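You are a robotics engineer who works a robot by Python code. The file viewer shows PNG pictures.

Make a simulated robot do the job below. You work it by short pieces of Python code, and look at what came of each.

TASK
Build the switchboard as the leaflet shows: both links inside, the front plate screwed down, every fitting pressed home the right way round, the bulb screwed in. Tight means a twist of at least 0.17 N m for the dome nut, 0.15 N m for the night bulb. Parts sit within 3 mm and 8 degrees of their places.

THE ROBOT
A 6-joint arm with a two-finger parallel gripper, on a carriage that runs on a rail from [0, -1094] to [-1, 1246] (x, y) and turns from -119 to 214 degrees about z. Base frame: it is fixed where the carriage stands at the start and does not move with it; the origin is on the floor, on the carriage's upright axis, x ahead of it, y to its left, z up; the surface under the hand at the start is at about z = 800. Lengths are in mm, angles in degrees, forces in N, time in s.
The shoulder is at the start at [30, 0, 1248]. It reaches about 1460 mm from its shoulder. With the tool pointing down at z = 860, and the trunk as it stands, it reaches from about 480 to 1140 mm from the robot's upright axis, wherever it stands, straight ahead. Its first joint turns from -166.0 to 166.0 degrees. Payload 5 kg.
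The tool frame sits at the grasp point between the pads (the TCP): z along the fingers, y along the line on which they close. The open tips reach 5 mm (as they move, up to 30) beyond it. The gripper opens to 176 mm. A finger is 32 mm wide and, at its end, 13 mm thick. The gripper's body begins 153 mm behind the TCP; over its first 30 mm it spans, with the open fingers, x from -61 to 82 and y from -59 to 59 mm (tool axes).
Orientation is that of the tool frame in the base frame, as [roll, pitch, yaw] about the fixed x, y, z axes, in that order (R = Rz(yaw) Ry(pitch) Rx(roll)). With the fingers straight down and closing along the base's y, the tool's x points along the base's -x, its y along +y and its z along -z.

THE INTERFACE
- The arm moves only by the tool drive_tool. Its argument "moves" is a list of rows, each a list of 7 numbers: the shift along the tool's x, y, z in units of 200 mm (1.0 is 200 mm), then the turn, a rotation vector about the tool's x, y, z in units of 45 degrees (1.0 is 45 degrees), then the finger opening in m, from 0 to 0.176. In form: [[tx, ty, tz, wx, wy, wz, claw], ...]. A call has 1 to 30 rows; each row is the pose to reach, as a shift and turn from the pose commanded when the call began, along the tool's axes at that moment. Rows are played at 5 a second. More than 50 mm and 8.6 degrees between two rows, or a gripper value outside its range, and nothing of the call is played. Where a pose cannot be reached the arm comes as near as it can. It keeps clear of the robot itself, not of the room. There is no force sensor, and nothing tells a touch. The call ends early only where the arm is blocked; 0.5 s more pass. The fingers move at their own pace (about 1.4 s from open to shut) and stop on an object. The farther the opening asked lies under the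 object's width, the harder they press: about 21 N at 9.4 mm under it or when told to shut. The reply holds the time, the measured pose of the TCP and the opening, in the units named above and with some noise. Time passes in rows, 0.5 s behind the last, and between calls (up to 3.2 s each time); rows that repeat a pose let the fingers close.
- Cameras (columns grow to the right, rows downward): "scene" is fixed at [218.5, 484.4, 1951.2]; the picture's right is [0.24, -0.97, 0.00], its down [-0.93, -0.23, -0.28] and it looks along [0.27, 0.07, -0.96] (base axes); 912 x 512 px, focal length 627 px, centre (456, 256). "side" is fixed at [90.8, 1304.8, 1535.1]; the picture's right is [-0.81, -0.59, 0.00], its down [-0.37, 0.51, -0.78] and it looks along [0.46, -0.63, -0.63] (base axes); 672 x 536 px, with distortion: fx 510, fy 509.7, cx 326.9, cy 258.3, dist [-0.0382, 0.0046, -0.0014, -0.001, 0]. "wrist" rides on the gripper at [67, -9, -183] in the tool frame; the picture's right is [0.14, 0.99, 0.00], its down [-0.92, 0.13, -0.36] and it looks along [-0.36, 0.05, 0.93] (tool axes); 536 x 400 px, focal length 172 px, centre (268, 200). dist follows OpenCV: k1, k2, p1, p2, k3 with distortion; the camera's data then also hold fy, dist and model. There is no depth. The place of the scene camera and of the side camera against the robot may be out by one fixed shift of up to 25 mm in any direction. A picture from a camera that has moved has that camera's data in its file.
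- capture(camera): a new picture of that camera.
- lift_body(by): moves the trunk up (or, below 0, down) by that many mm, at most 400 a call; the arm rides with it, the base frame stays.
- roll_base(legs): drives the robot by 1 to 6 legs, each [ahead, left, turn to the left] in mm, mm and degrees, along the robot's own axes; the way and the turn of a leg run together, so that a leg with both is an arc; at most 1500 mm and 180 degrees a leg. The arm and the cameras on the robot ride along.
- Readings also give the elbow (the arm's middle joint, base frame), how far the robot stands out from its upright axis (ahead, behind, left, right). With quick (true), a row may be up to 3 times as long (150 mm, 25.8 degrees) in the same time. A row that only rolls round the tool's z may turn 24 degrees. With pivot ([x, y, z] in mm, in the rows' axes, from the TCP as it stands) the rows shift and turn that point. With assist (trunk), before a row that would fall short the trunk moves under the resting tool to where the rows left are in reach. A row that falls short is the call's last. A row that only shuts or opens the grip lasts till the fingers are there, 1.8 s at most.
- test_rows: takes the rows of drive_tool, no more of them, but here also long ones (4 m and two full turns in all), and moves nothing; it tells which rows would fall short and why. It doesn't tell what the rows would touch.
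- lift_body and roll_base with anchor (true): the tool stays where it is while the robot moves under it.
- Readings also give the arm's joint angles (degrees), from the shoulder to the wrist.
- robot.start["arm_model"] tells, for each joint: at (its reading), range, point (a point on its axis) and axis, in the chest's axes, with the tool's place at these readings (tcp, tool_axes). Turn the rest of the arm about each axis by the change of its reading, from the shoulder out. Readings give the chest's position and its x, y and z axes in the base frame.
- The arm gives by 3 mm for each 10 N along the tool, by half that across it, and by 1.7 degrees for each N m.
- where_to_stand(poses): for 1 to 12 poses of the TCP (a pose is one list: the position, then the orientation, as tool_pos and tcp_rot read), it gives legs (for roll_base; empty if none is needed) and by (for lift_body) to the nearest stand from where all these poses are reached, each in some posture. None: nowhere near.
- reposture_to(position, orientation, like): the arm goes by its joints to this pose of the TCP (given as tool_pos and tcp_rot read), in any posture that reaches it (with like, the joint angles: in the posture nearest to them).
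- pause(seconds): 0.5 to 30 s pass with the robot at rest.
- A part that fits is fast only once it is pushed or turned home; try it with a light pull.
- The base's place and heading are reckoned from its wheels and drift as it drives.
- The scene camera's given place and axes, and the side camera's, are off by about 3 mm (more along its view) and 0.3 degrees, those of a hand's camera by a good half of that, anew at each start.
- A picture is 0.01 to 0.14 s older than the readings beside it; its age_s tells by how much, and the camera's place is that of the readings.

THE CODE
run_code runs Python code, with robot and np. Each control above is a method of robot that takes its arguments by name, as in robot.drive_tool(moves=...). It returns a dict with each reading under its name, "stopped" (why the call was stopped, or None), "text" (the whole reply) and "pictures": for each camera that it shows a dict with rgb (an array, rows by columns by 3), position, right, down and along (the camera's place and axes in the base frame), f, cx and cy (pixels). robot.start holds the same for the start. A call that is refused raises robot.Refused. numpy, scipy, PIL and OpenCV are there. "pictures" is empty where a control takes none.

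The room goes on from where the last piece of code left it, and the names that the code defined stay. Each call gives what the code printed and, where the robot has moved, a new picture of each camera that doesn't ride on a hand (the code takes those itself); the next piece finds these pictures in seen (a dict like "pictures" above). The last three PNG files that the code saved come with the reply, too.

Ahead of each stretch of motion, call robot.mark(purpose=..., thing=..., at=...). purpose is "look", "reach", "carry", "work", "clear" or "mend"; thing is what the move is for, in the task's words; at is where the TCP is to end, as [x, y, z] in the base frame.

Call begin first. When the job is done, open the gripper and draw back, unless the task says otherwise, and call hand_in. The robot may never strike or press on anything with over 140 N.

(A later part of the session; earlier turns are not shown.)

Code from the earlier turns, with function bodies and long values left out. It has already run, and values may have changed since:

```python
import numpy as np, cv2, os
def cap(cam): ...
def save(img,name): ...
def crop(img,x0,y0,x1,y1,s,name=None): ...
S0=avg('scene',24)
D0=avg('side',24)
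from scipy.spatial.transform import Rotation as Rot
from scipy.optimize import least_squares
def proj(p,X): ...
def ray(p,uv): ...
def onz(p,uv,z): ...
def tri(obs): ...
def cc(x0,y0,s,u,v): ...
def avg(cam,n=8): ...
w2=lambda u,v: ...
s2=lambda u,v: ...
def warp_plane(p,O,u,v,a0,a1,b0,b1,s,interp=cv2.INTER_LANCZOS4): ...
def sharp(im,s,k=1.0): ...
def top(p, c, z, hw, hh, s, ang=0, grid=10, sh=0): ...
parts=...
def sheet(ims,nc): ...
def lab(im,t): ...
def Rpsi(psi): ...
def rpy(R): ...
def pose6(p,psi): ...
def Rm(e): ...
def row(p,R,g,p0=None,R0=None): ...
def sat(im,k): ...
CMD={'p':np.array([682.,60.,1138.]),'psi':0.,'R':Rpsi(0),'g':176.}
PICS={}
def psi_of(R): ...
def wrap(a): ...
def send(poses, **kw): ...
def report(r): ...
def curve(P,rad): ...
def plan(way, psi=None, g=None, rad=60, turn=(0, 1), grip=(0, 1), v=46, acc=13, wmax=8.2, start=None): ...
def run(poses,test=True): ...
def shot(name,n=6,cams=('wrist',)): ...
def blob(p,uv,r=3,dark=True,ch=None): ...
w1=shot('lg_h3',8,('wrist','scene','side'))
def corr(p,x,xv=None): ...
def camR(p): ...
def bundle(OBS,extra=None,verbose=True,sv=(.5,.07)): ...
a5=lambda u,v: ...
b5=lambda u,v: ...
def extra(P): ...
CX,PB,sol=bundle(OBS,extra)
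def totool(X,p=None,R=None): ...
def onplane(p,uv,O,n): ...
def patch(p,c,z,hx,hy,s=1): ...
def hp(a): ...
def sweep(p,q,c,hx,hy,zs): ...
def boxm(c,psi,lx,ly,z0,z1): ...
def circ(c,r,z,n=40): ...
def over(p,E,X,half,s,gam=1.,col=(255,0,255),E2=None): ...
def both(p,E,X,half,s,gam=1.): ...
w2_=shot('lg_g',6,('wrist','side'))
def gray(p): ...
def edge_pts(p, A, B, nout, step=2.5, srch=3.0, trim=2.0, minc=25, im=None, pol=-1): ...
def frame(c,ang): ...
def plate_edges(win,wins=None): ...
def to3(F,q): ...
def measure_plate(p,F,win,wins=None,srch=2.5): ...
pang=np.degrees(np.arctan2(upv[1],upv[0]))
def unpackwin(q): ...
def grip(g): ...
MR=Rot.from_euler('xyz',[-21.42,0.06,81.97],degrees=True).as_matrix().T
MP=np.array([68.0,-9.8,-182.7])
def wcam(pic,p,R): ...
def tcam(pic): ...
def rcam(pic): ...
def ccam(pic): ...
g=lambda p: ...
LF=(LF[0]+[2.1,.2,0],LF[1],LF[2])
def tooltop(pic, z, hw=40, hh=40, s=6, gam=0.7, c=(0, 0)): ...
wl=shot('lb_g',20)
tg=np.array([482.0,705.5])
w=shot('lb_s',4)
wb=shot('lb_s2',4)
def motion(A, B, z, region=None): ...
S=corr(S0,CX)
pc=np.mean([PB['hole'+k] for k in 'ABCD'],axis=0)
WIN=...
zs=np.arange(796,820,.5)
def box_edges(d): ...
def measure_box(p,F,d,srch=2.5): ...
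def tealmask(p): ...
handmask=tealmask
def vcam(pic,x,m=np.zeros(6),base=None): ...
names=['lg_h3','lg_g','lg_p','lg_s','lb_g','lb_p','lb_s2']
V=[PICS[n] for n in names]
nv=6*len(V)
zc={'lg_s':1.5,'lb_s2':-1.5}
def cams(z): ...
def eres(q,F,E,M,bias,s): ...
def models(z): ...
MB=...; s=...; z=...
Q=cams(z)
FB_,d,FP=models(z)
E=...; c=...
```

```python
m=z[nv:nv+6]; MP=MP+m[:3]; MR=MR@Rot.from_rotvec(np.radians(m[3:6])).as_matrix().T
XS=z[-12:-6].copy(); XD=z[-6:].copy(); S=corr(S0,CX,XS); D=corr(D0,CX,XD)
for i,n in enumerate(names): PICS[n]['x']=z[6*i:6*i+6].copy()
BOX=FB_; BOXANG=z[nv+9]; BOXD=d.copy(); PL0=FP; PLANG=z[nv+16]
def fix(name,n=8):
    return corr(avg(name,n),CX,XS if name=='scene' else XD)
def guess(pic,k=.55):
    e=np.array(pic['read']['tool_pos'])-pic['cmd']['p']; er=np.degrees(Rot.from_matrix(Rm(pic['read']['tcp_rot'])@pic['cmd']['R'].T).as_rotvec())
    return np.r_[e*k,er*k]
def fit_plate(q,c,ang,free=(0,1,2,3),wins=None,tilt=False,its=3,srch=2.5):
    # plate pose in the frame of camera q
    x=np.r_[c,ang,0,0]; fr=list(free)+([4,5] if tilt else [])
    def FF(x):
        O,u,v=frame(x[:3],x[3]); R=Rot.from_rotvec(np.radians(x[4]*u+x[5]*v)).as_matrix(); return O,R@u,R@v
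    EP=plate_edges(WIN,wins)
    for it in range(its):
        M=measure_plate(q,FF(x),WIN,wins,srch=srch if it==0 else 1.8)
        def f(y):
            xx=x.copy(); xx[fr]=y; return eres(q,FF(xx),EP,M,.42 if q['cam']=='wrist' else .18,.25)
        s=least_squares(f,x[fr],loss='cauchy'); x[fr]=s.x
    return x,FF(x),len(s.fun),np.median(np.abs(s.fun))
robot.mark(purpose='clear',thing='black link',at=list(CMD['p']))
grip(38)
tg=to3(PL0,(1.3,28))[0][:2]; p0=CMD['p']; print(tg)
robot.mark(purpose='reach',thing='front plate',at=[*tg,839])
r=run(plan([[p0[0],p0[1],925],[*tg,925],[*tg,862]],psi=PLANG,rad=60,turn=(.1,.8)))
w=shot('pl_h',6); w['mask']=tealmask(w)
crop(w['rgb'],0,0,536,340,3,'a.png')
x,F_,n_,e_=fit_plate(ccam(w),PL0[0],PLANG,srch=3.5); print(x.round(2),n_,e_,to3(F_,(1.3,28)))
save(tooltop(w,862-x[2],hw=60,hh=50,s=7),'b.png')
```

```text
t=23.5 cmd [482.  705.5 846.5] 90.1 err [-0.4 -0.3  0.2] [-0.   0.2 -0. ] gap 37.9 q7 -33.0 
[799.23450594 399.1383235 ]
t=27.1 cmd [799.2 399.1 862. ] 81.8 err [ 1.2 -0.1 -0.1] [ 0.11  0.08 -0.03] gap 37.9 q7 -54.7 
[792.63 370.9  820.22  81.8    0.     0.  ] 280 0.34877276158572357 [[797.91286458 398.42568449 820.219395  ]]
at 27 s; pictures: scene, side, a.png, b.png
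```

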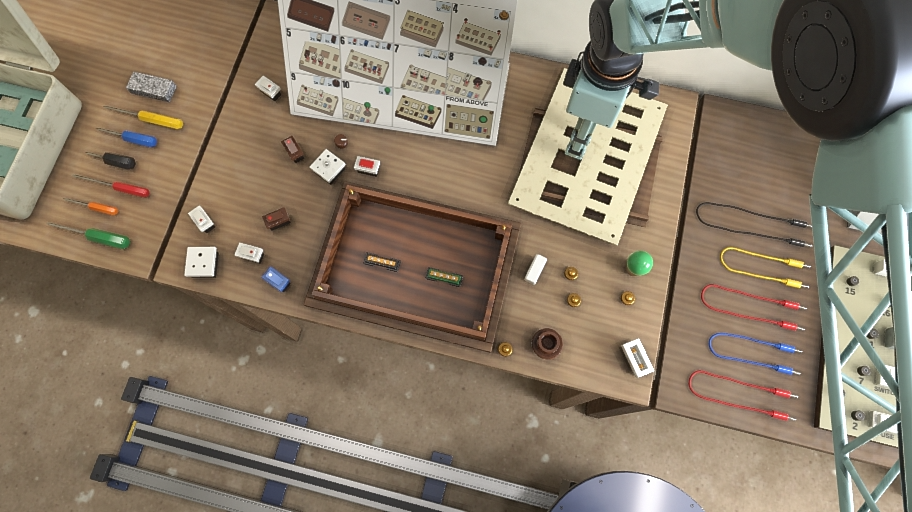

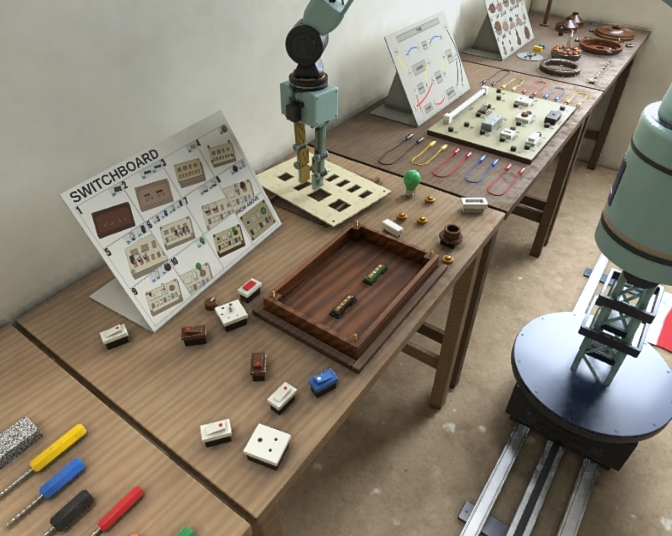

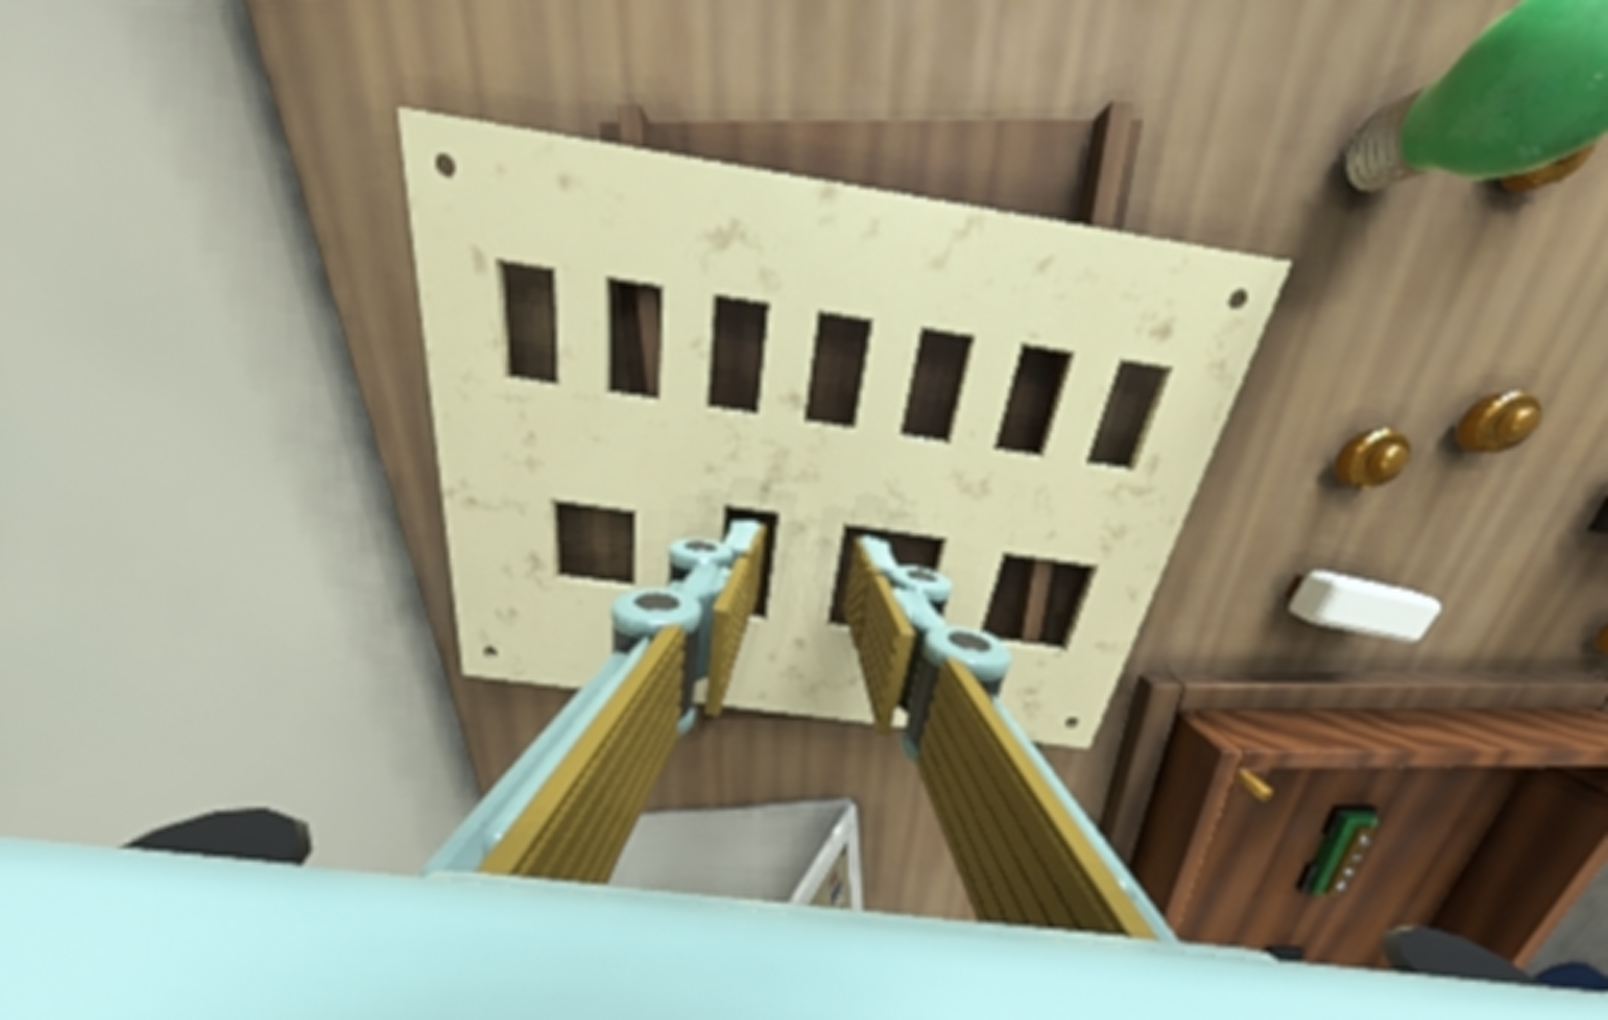

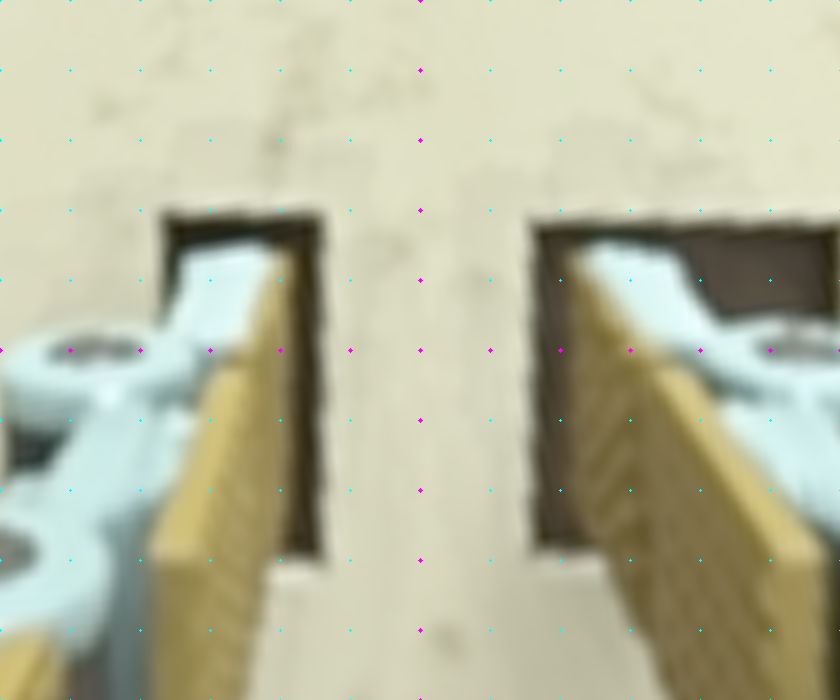

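```python
tg=to3(F_,(1.3,29.3))[0][:2]+[.4,.2]
r=run([(np.r_[tg,z_],PLANG,38) for z_ in (857,849,843,840)])
if abs(r['tool_pos'][2]-840)<2.5:
    grip(0)
w=shot('pl_g',6); w['mask']=tealmask(w)
x,F_,n_,e_=fit_plate(ccam(w),PL0[0],PLANG,srch=3.5,tilt=True); print(x.round(2),n_,e_,totool(x[:3]).round(2))
crop(w['rgb'],0,0,536,340,3,'a.png')
```

```text
t=28.4 cmd [798.5 399.9 840. ] 81.8 err [-0.5 -1.   1.3] [ 0.2  -0.03 -0.03] gap 37.9 q7 -54.6 
t=29.1 cmd [798.5 399.9 840. ] 81.8 err [-0.6 -0.9  1.1] [ 0.2  -0.03 -0.03] gap 28.1 q7 -54.6 
[792.47 371.98 820.75  81.92  -0.08   0.14] 291 0.3598271581681396 [28.5   2.   19.25]
at 29 s; pictures: scene, side, a.png
```

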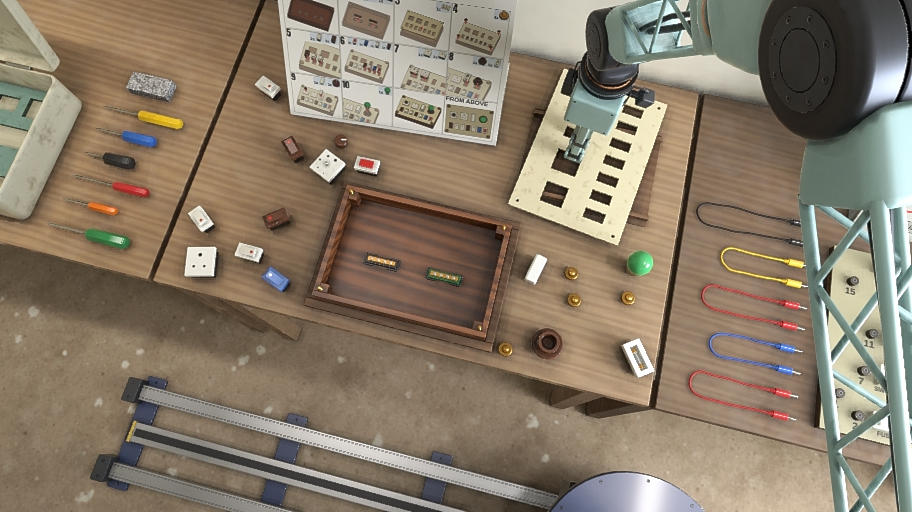

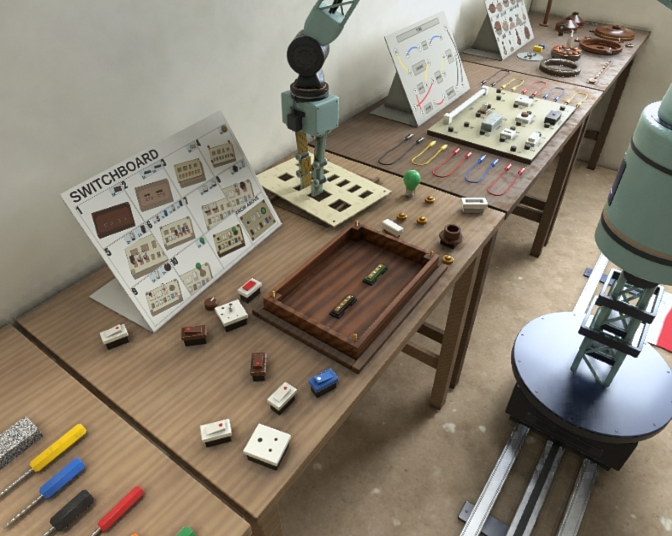

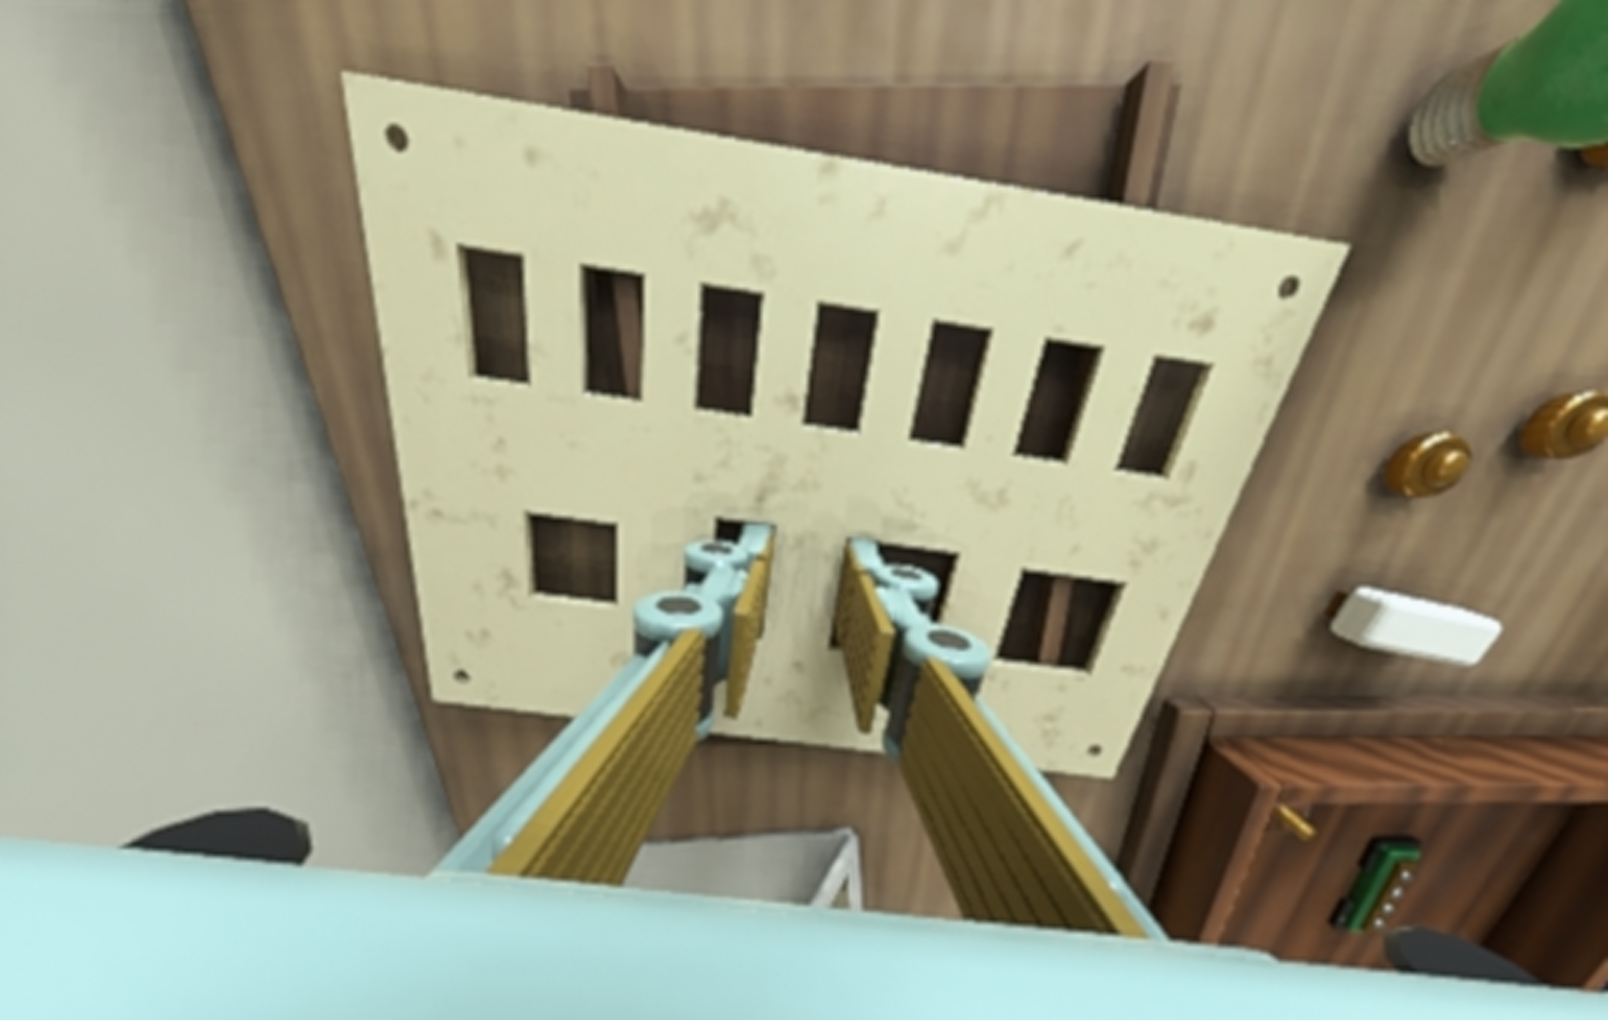

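```python
robot.mark(purpose='carry',thing='front plate',at=[522.6,643.5,868])
p0=CMD['p']
r=run(plan([[p0[0],p0[1],868]],acc=6))
w=shot('pl_l',4); w['mask']=tealmask(w)
x,F_,n_,e_=fit_plate(ccam(w),x[:3]+[0,0,28],x[3],srch=5,tilt=True,its=4); print(x.round(2),n_,e_,totool(x[:3]).round(2))
crop(w['rgb'],0,0,536,340,2,'a.png')
```

```text
t=30.4 cmd [798.5 399.9 868. ] 81.8 err [-0.3 -0.2  0.2] [-0.18  0.13 -0.13] gap 28.1 q7 -54.2 
[792.44 371.96 848.63  81.91  -0.07   0.11] 300 0.4180301649076664 [28.53  2.03 19.37]
at 30 s; pictures: scene, side, a.png
```

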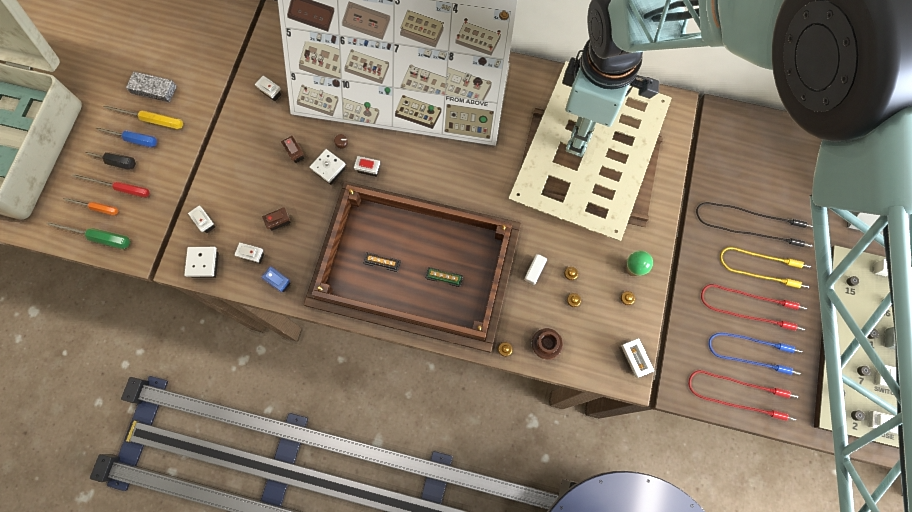

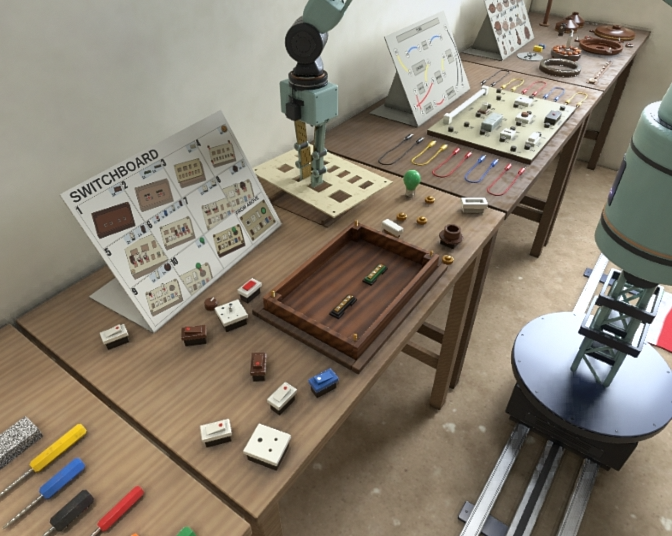

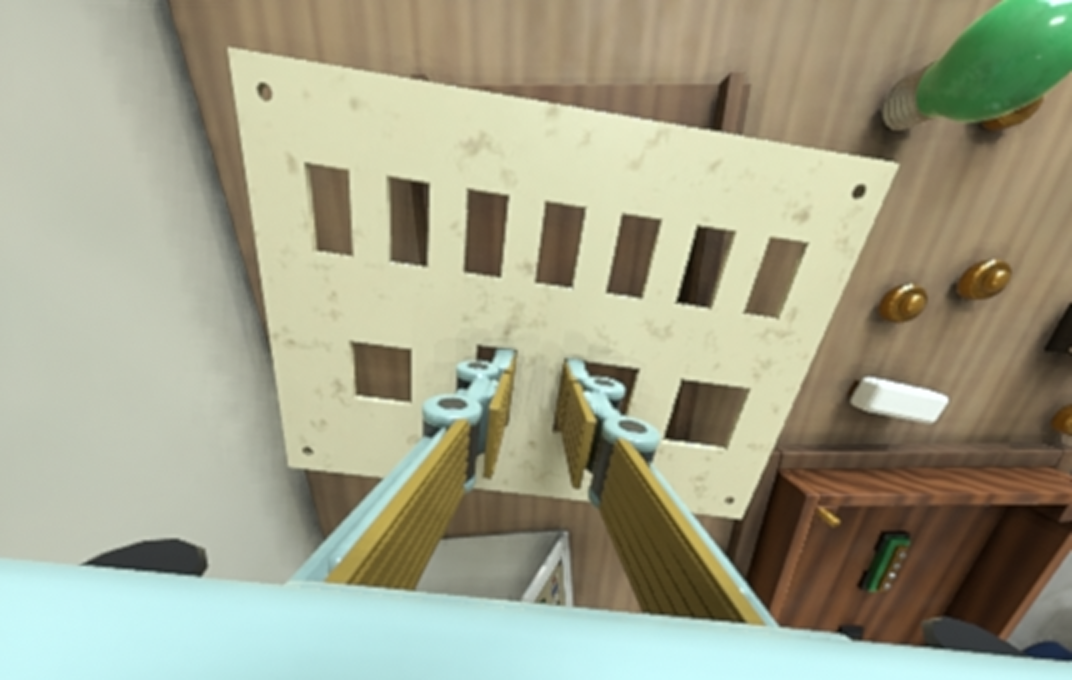

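```python
PT=totool(x[:3]); dpsi=x[3]-CMD['psi']
psi_t=BOXANG-dpsi; tg=(BOX[0]-Rpsi(psi_t)@PT)[:2]; print(tg,psi_t)
p0=CMD['p']
ps=plan([[p0[0]-10,p0[1],922],[*tg,922],[*tg,885.5]],psi=psi_t,rad=[50,34],turn=(.1,.85),acc=8,v=38,wmax=7)
def leaf_dist(X):
    q=X-LF[0]; a=np.clip(q@LF[1],0,422); b=np.clip(q@LF[2],-8,297); return np.linalg.norm(q-a[:,None]*LF[1]-b[:,None]*LF[2],axis=1)
out=np.array([[sx*110,t*160,0] for sx in(1,-1) for t in np.linspace(-1,1,21)]+[[t*110,sy*160,0] for sy in(1,-1) for t in np.linspace(-1,1,15)])+PT
print(len(ps),min(leaf_dist(p+out@Rpsi(a).T).min() for p,a,_ in ps),min(np.linalg.norm(p+out@Rpsi(a).T-[584,247,852],axis=1).min() for p,a,_ in ps))
print([int(p[2]) for p,_,_ in ps])
r=run(ps)
w=shot('pl_p',8,('wrist','side','scene')); w['mask']=tealmask(w)
x,F_,n_,e_=fit_plate(ccam(w),CMD['p']+CMD['R']@PT,psi_t+dpsi,srch=4,tilt=True,its=4); print(x.round(2),n_,e_,totool(x[:3]).round(2))
crop(w['rgb'],0,0,536,340,3,'a.png'); crop(PICS['pl_p_side']['rgb'],240,190,470,390,5,'b.png')
```

```text
[522.57895815 643.46452538] 0.07463119943045524
21 46.82274820840125 51.41731471857731
[871, 882, 899, 916, 922, 922, 922, 922, 922, 922, 922, 922, 922, 922, 922, 922, 922, 916, 900, 889, 885]
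t=34.9 cmd [522.6 643.5 885.5] 0.1 err [-0.8  0.4  0.5] [-0.1  -0.    0.23] gap 28.1 q7 52.4 
[494.24 645.33 866.24   0.13  -0.17   0.15] 311 0.33878034630681486 [28.34  1.9  19.26]
at 35 s; pictures: scene, side, a.png, b.png
```

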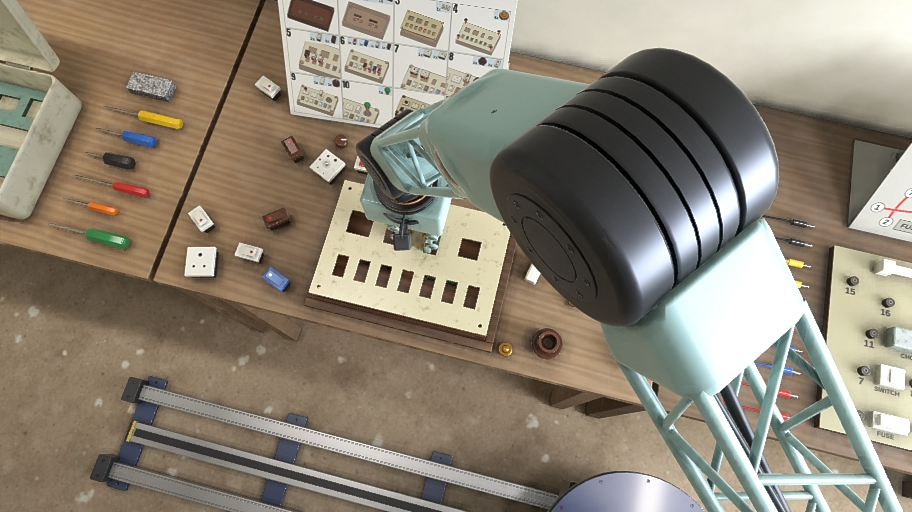

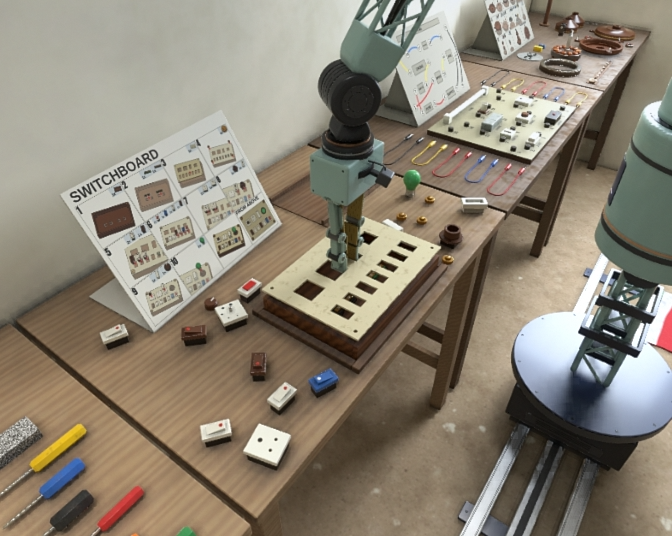

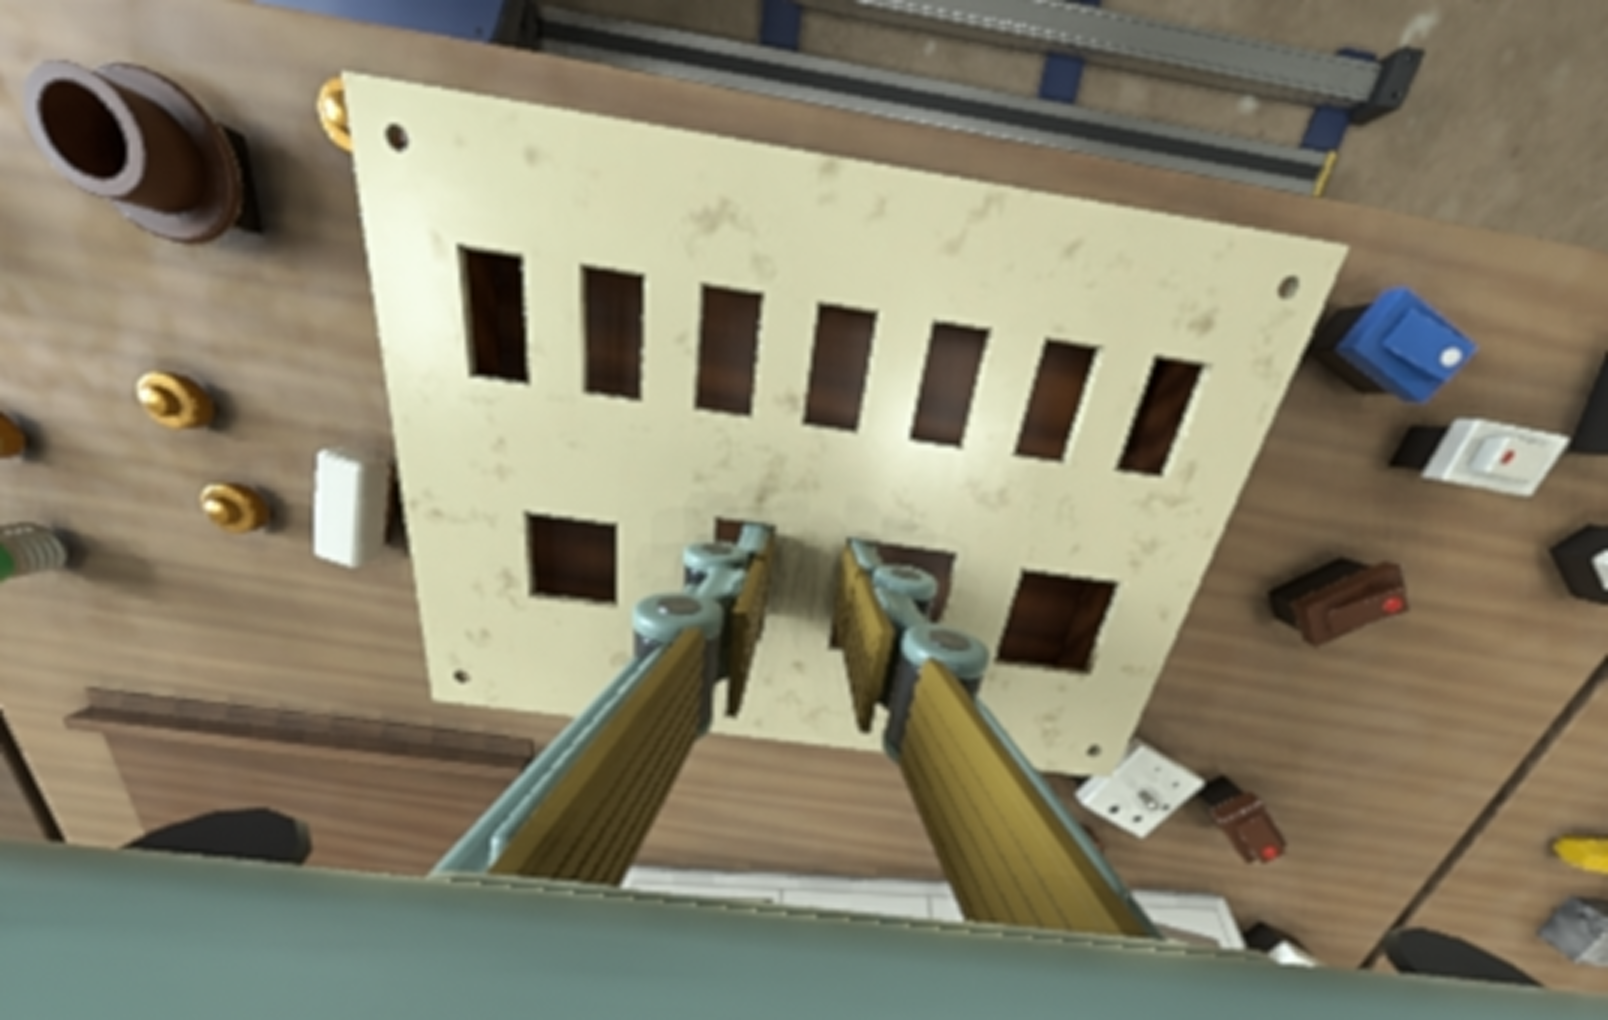

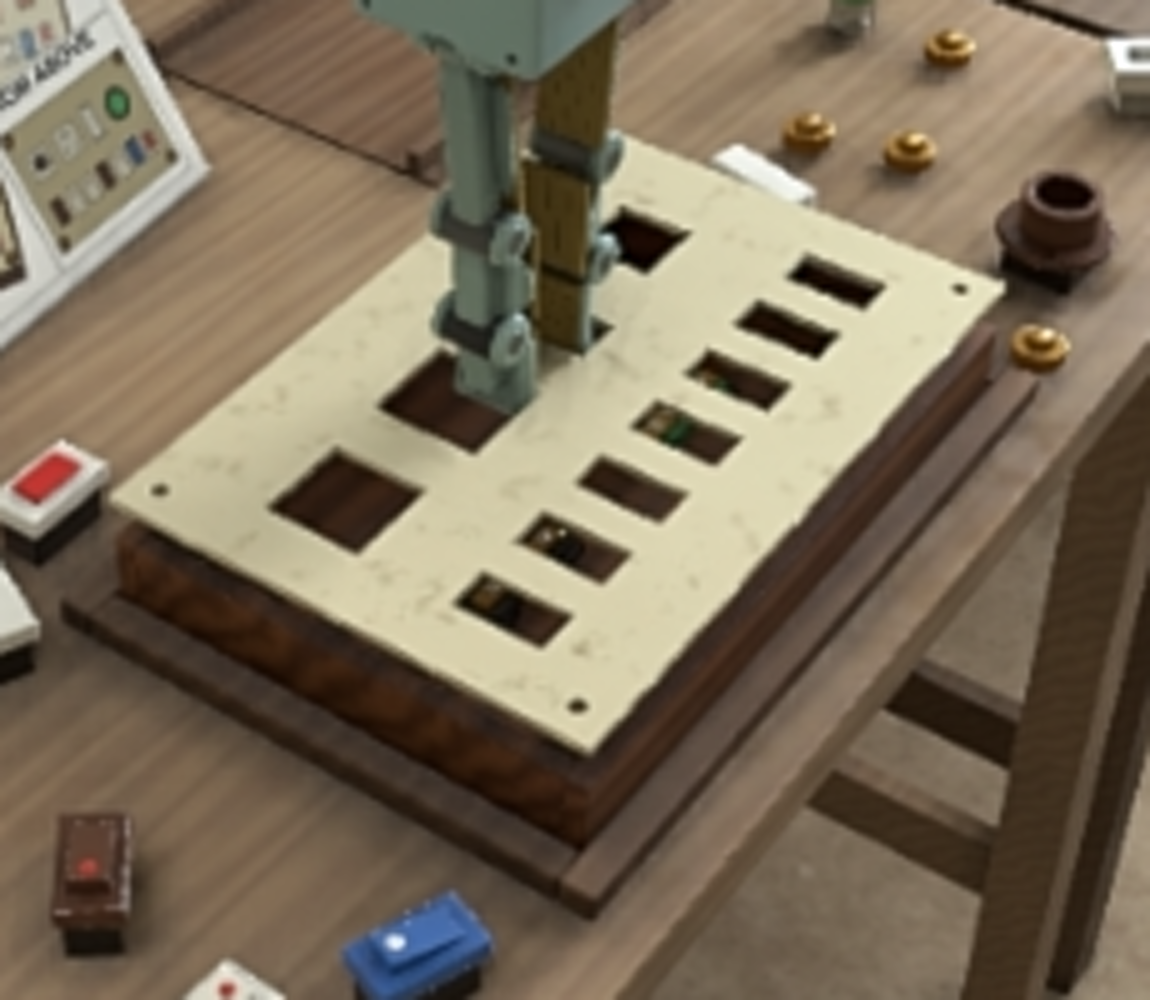

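```python
sp=corr(PICS['pl_p_scene'],CX,XS); dp=corr(PICS['pl_p_side'],CX,XD)
def armmask(p):
    im=p['rgb']; R_,G_,B_=im[...,0],im[...,1],im[...,2]
    m=((G_-R_>8)&(B_-R_>2)).astype(np.uint8); m=cv2.morphologyEx(m,cv2.MORPH_OPEN,np.ones((2,2),np.uint8))
    return cv2.dilate(m,np.ones((9,9),np.uint8))==0
sp['mask']=armmask(sp); dp['mask']=armmask(dp)
for q in(sp,dp):
    for zz in (866.2,866.8):
        xx,Fq,n_,e_=fit_plate(q,[494.2,645.3,zz],.13,free=(0,1,3)); print(q['cam'],xx.round(2),n_,e_)
# same estimator on the plate where it lay, against the wrist-based pose
for q in (S,D):
    xx,Fq,n_,e_=fit_plate(q,PL0[0],PLANG,free=(0,1,3)); print(q['cam'],(xx[:4]-np.r_[PL0[0],PLANG]).round(2),n_,e_)
def fit_box(q,c,ang):
    x=np.r_[c[:2],ang]
    for it in range(3):
        M=measure_box(q,frame([x[0],x[1],c[2]],x[2]),BOXD); EB=box_edges(BOXD)
        s=least_squares(lambda y: eres(q,frame([y[0],y[1],c[2]],y[2]),EB,M,0,.3),x,loss='cauchy'); x=s.x
    return x.round(2),len(s.fun)
print(fit_box(S,BOX[0],BOXANG),fit_box(D,BOX[0],BOXANG),BOX[0],BOXANG)
for k,h in (('NL',(-146,-96)),('NR',(146,-96)),('FL',(-146,96))):
    X=to3(BOX,h)[0]; Xt=np.r_[X[:2],865.5]
    print(k,(onz(sp,blob(sp,proj(sp,Xt)[0],2.8),865.3)-X).round(2),(onz(dp,blob(dp,proj(dp,Xt)[0],2.8),866)-X).round(2))
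```

```text
scene [494.31 645.19 866.2    0.41   0.     0.  ] 205 0.42433955967806863
scene [494.19 645.11 866.8    0.4    0.     0.  ] 212 0.4841654448916707
side [494.3  644.98 866.2    0.47   0.     0.  ] 162 0.46481462217637415
side [493.91 645.55 866.8    0.48   0.     0.  ] 163 0.47748811166406346
scene [ 0.02 -0.01  0.   -0.02] 237 0.2947690944268955
side [ 1.28 -1.52  0.   -0.1 ] 124 0.5568560580661186
(array([494.04, 645.49,   0.19]), 114) (array([494.05, 645.43,   0.11]), 83) [494.04293505 645.45355843 845.16026154] 0.1500797359098119
NL [ 0.39 -0.27 20.14] [-0.14 -1.09 20.84]
NR [ 1.32 -0.4  20.14] [ 1.09 -2.09 20.84]
FL [-0.27  0.17 20.14] [ 0.18 -0.29 20.84]
at 35 s; pictures: none, as the robot has not moved
```

```python
tg=CMD['p'][:2]+[-.2,.2]; pz=CMD['psi']-.25
r=run([(np.r_[tg,z_],pz,0) for z_ in (884.5,882.5,880.5,878.5,876.5)])
w=shot('pl_p2',4); w['mask']=tealmask(w)
x,F_,n_,e_=fit_plate(ccam(w),CMD['p']+CMD['R']@PT,pz+dpsi,srch=4,tilt=True,its=4); print(x.round(2),n_,e_,totool(x[:3]).round(2))
save(sheet([over(ccam(w),[],to3(F_,c)[0],12,16,.8) for c in((146,-96),(-146,-96),(146,96),(-146,96))],4),'a.png')
```

```text
t=36.1 cmd [522.4 643.7 876.5] -0.2 err [0.  0.3 0.5] [-0.   -0.3   0.18] gap 28.1 q7 53.0 
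[494.02 645.65 857.25  -0.1   -0.14   0.15] 310 0.36837793292340115 [28.36  1.9  19.25]
at 36 s; pictures: scene, side, a.png
```

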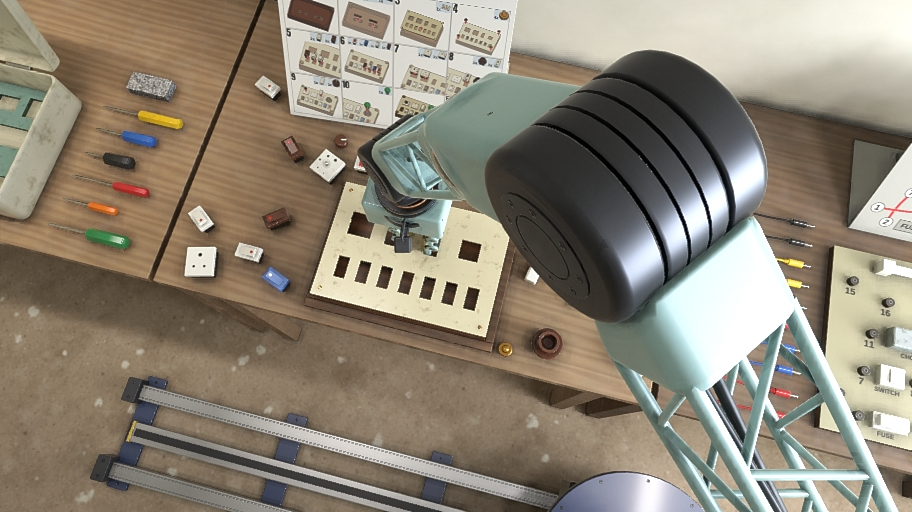

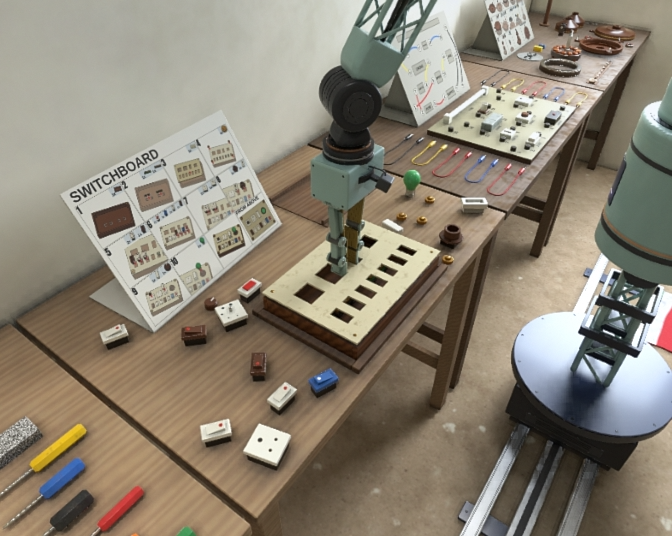

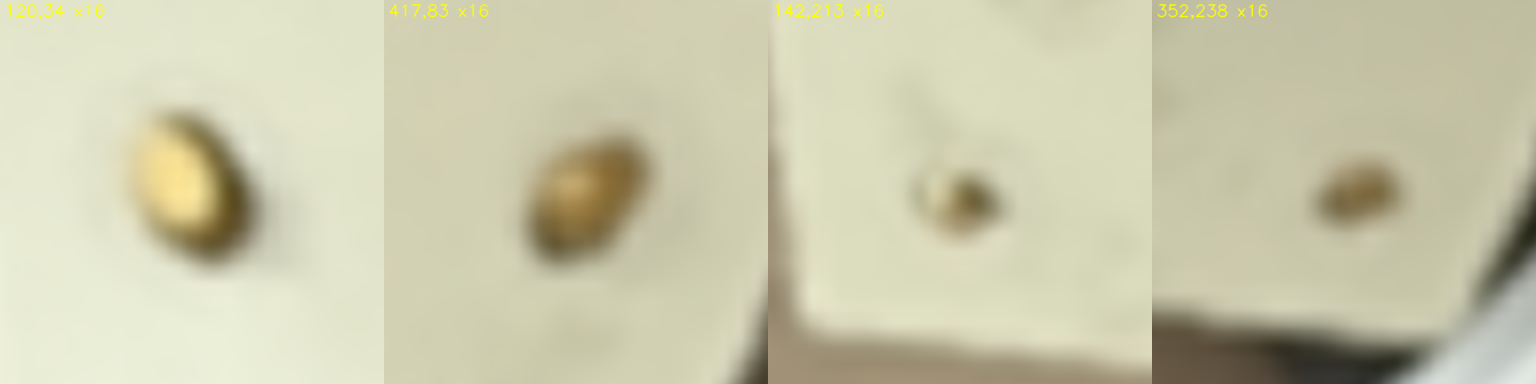

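```python
r=run([(np.r_[tg,z_],pz,0) for z_ in (873.5,870.5,868,866,865)])
w=shot('pl_s',6,('wrist','side','scene')); w['mask']=tealmask(w)
x,F_,n_,e_=fit_plate(ccam(w),CMD['p']+CMD['R']@PT,pz+dpsi,srch=4,tilt=True,its=4); print(x.round(2),n_,e_,totool(x[:3]).round(2))
save(sheet([over(ccam(w),[],to3(F_,c)[0],12,16,.8) for c in((146,-96),(-146,-96),(146,96),(-146,96))],4),'a.png')
sp=corr(PICS['pl_s_scene'],CX,XS); dp=corr(PICS['pl_s_side'],CX,XD); sp['mask']=armmask(sp); dp['mask']=armmask(dp)
for q in(sp,dp):
    xx,Fq,n_,e_=fit_plate(q,[494.1,645.4,849.2],.15,free=(0,1,3)); print(q['cam'],xx.round(2),n_,e_)
crop(dp['rgb'],240,200,470,390,5,'b.png')
```

```text
t=37.2 cmd [522.4 643.7 865. ] -0.2 err [ 1.4 -0.1  4.4] [-0.   -0.2   0.18] gap 28.1 q7 52.8 
[493.99 645.62 845.79  -0.05  -0.08   0.22] 308 0.37085509251322735 [28.4   1.87 19.21]
scene [494.63 643.88 849.2    0.08   0.     0.  ] 210 0.31800913008153353
side [494.37 644.08 849.2    0.     0.     0.  ] 165 0.4553477239713064
at 37 s; pictures: scene, side, a.png, b.png
```

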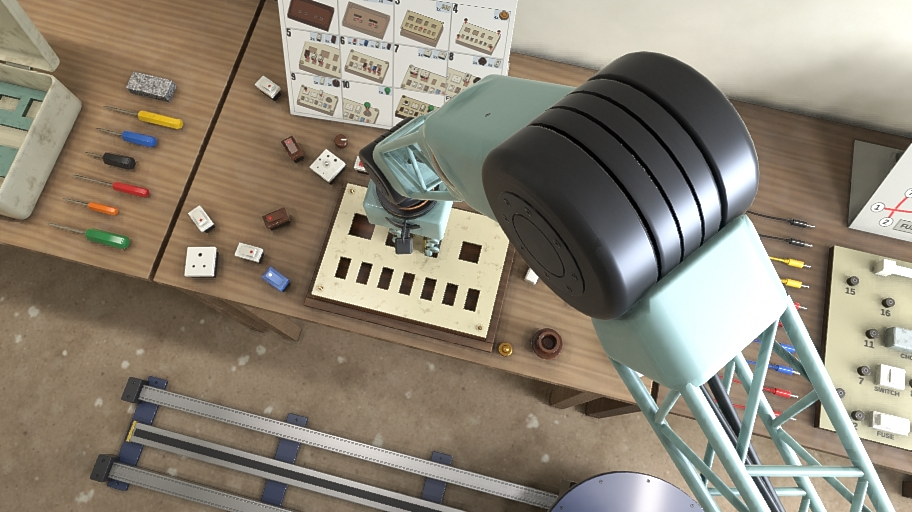

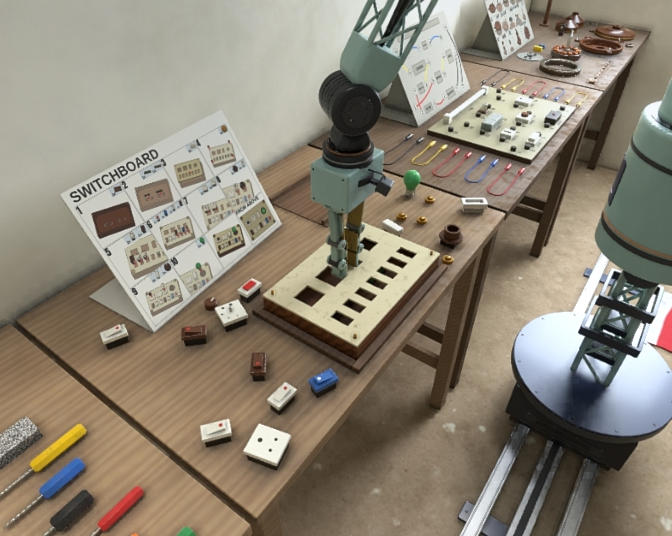

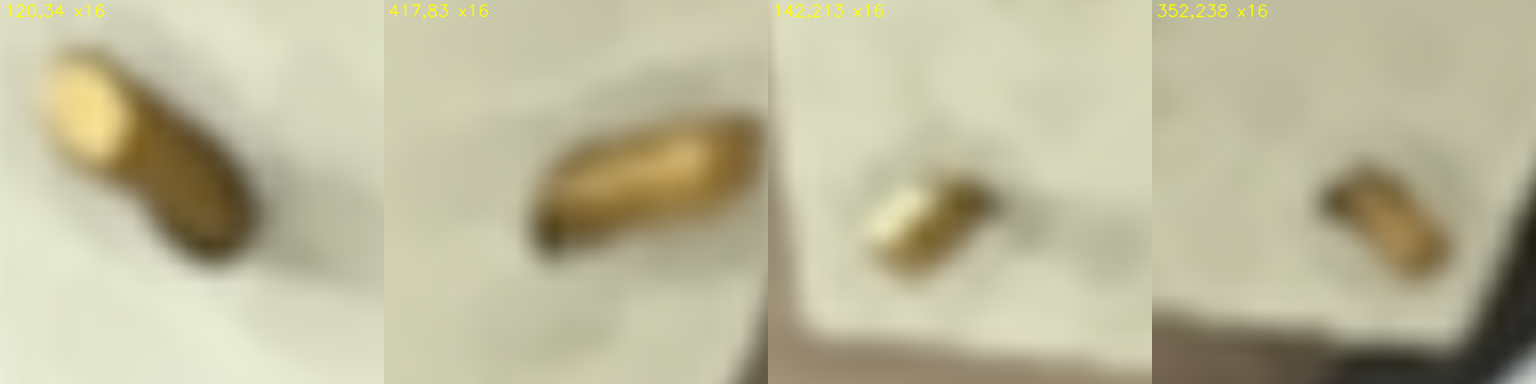

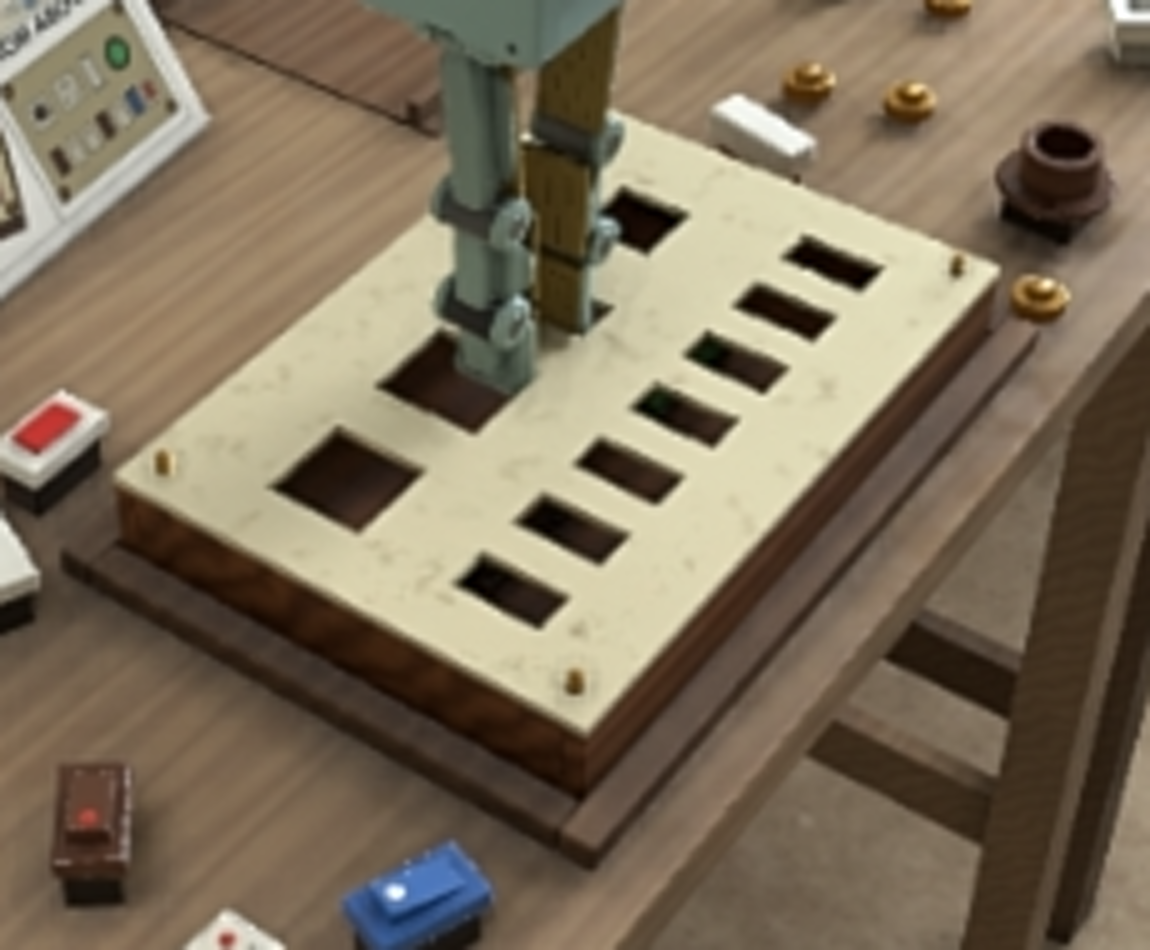

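```python
wp=PICS['pl_s']; xq=guess(wp); xq[2]=4.2; print(xq)
def gcam(n): 
    p=PICS[n]; return vcam(p,p['x'] if 'x' in p else guess(p))
def nutm(c,z0=800.2,h1=9,h2=17,r=13,r2=6): return circ(c,r,z0)+circ(c,r,z0+h1)+circ(c,r2,z0+h1)+circ(c,r2,z0+h2-r2)+circ(c,.5,z0+h2)
NUT={k:onz(S,parts[k][0],807)[:2] for k in('N1','N2','N3','N4')}; print(NUT)
save(np.hstack([both(gcam('lg_p'),nutm(NUT['N4']),[*NUT['N4'],808],20,10,.7),both(gcam('pl_g'),nutm(NUT['N1']),[*NUT['N1'],808],20,10,.7),both(gcam('pl_p'),nutm(NUT['N2']),[*NUT['N2'],808],20,10,.7),both(D,nutm(NUT['N4']),[*NUT['N4'],808],10,20,.7)]),'a.png')
save(sheet([top(S,NUT[k],807,20,20,8) for k in NUT],4),'b.png')
```

```text
[ 0.78157302 -0.03548896  4.2        -0.00016834 -0.10999991  0.09645274]
{'N1': array([549.704006 , 357.2810858]), 'N2': array([500.43958009, 341.82350546]), 'N3': array([528.65935437, 246.3093493 ]), 'N4': array([380.51399274, 444.53785385])}
at 37 s; pictures: a.png, b.png
```

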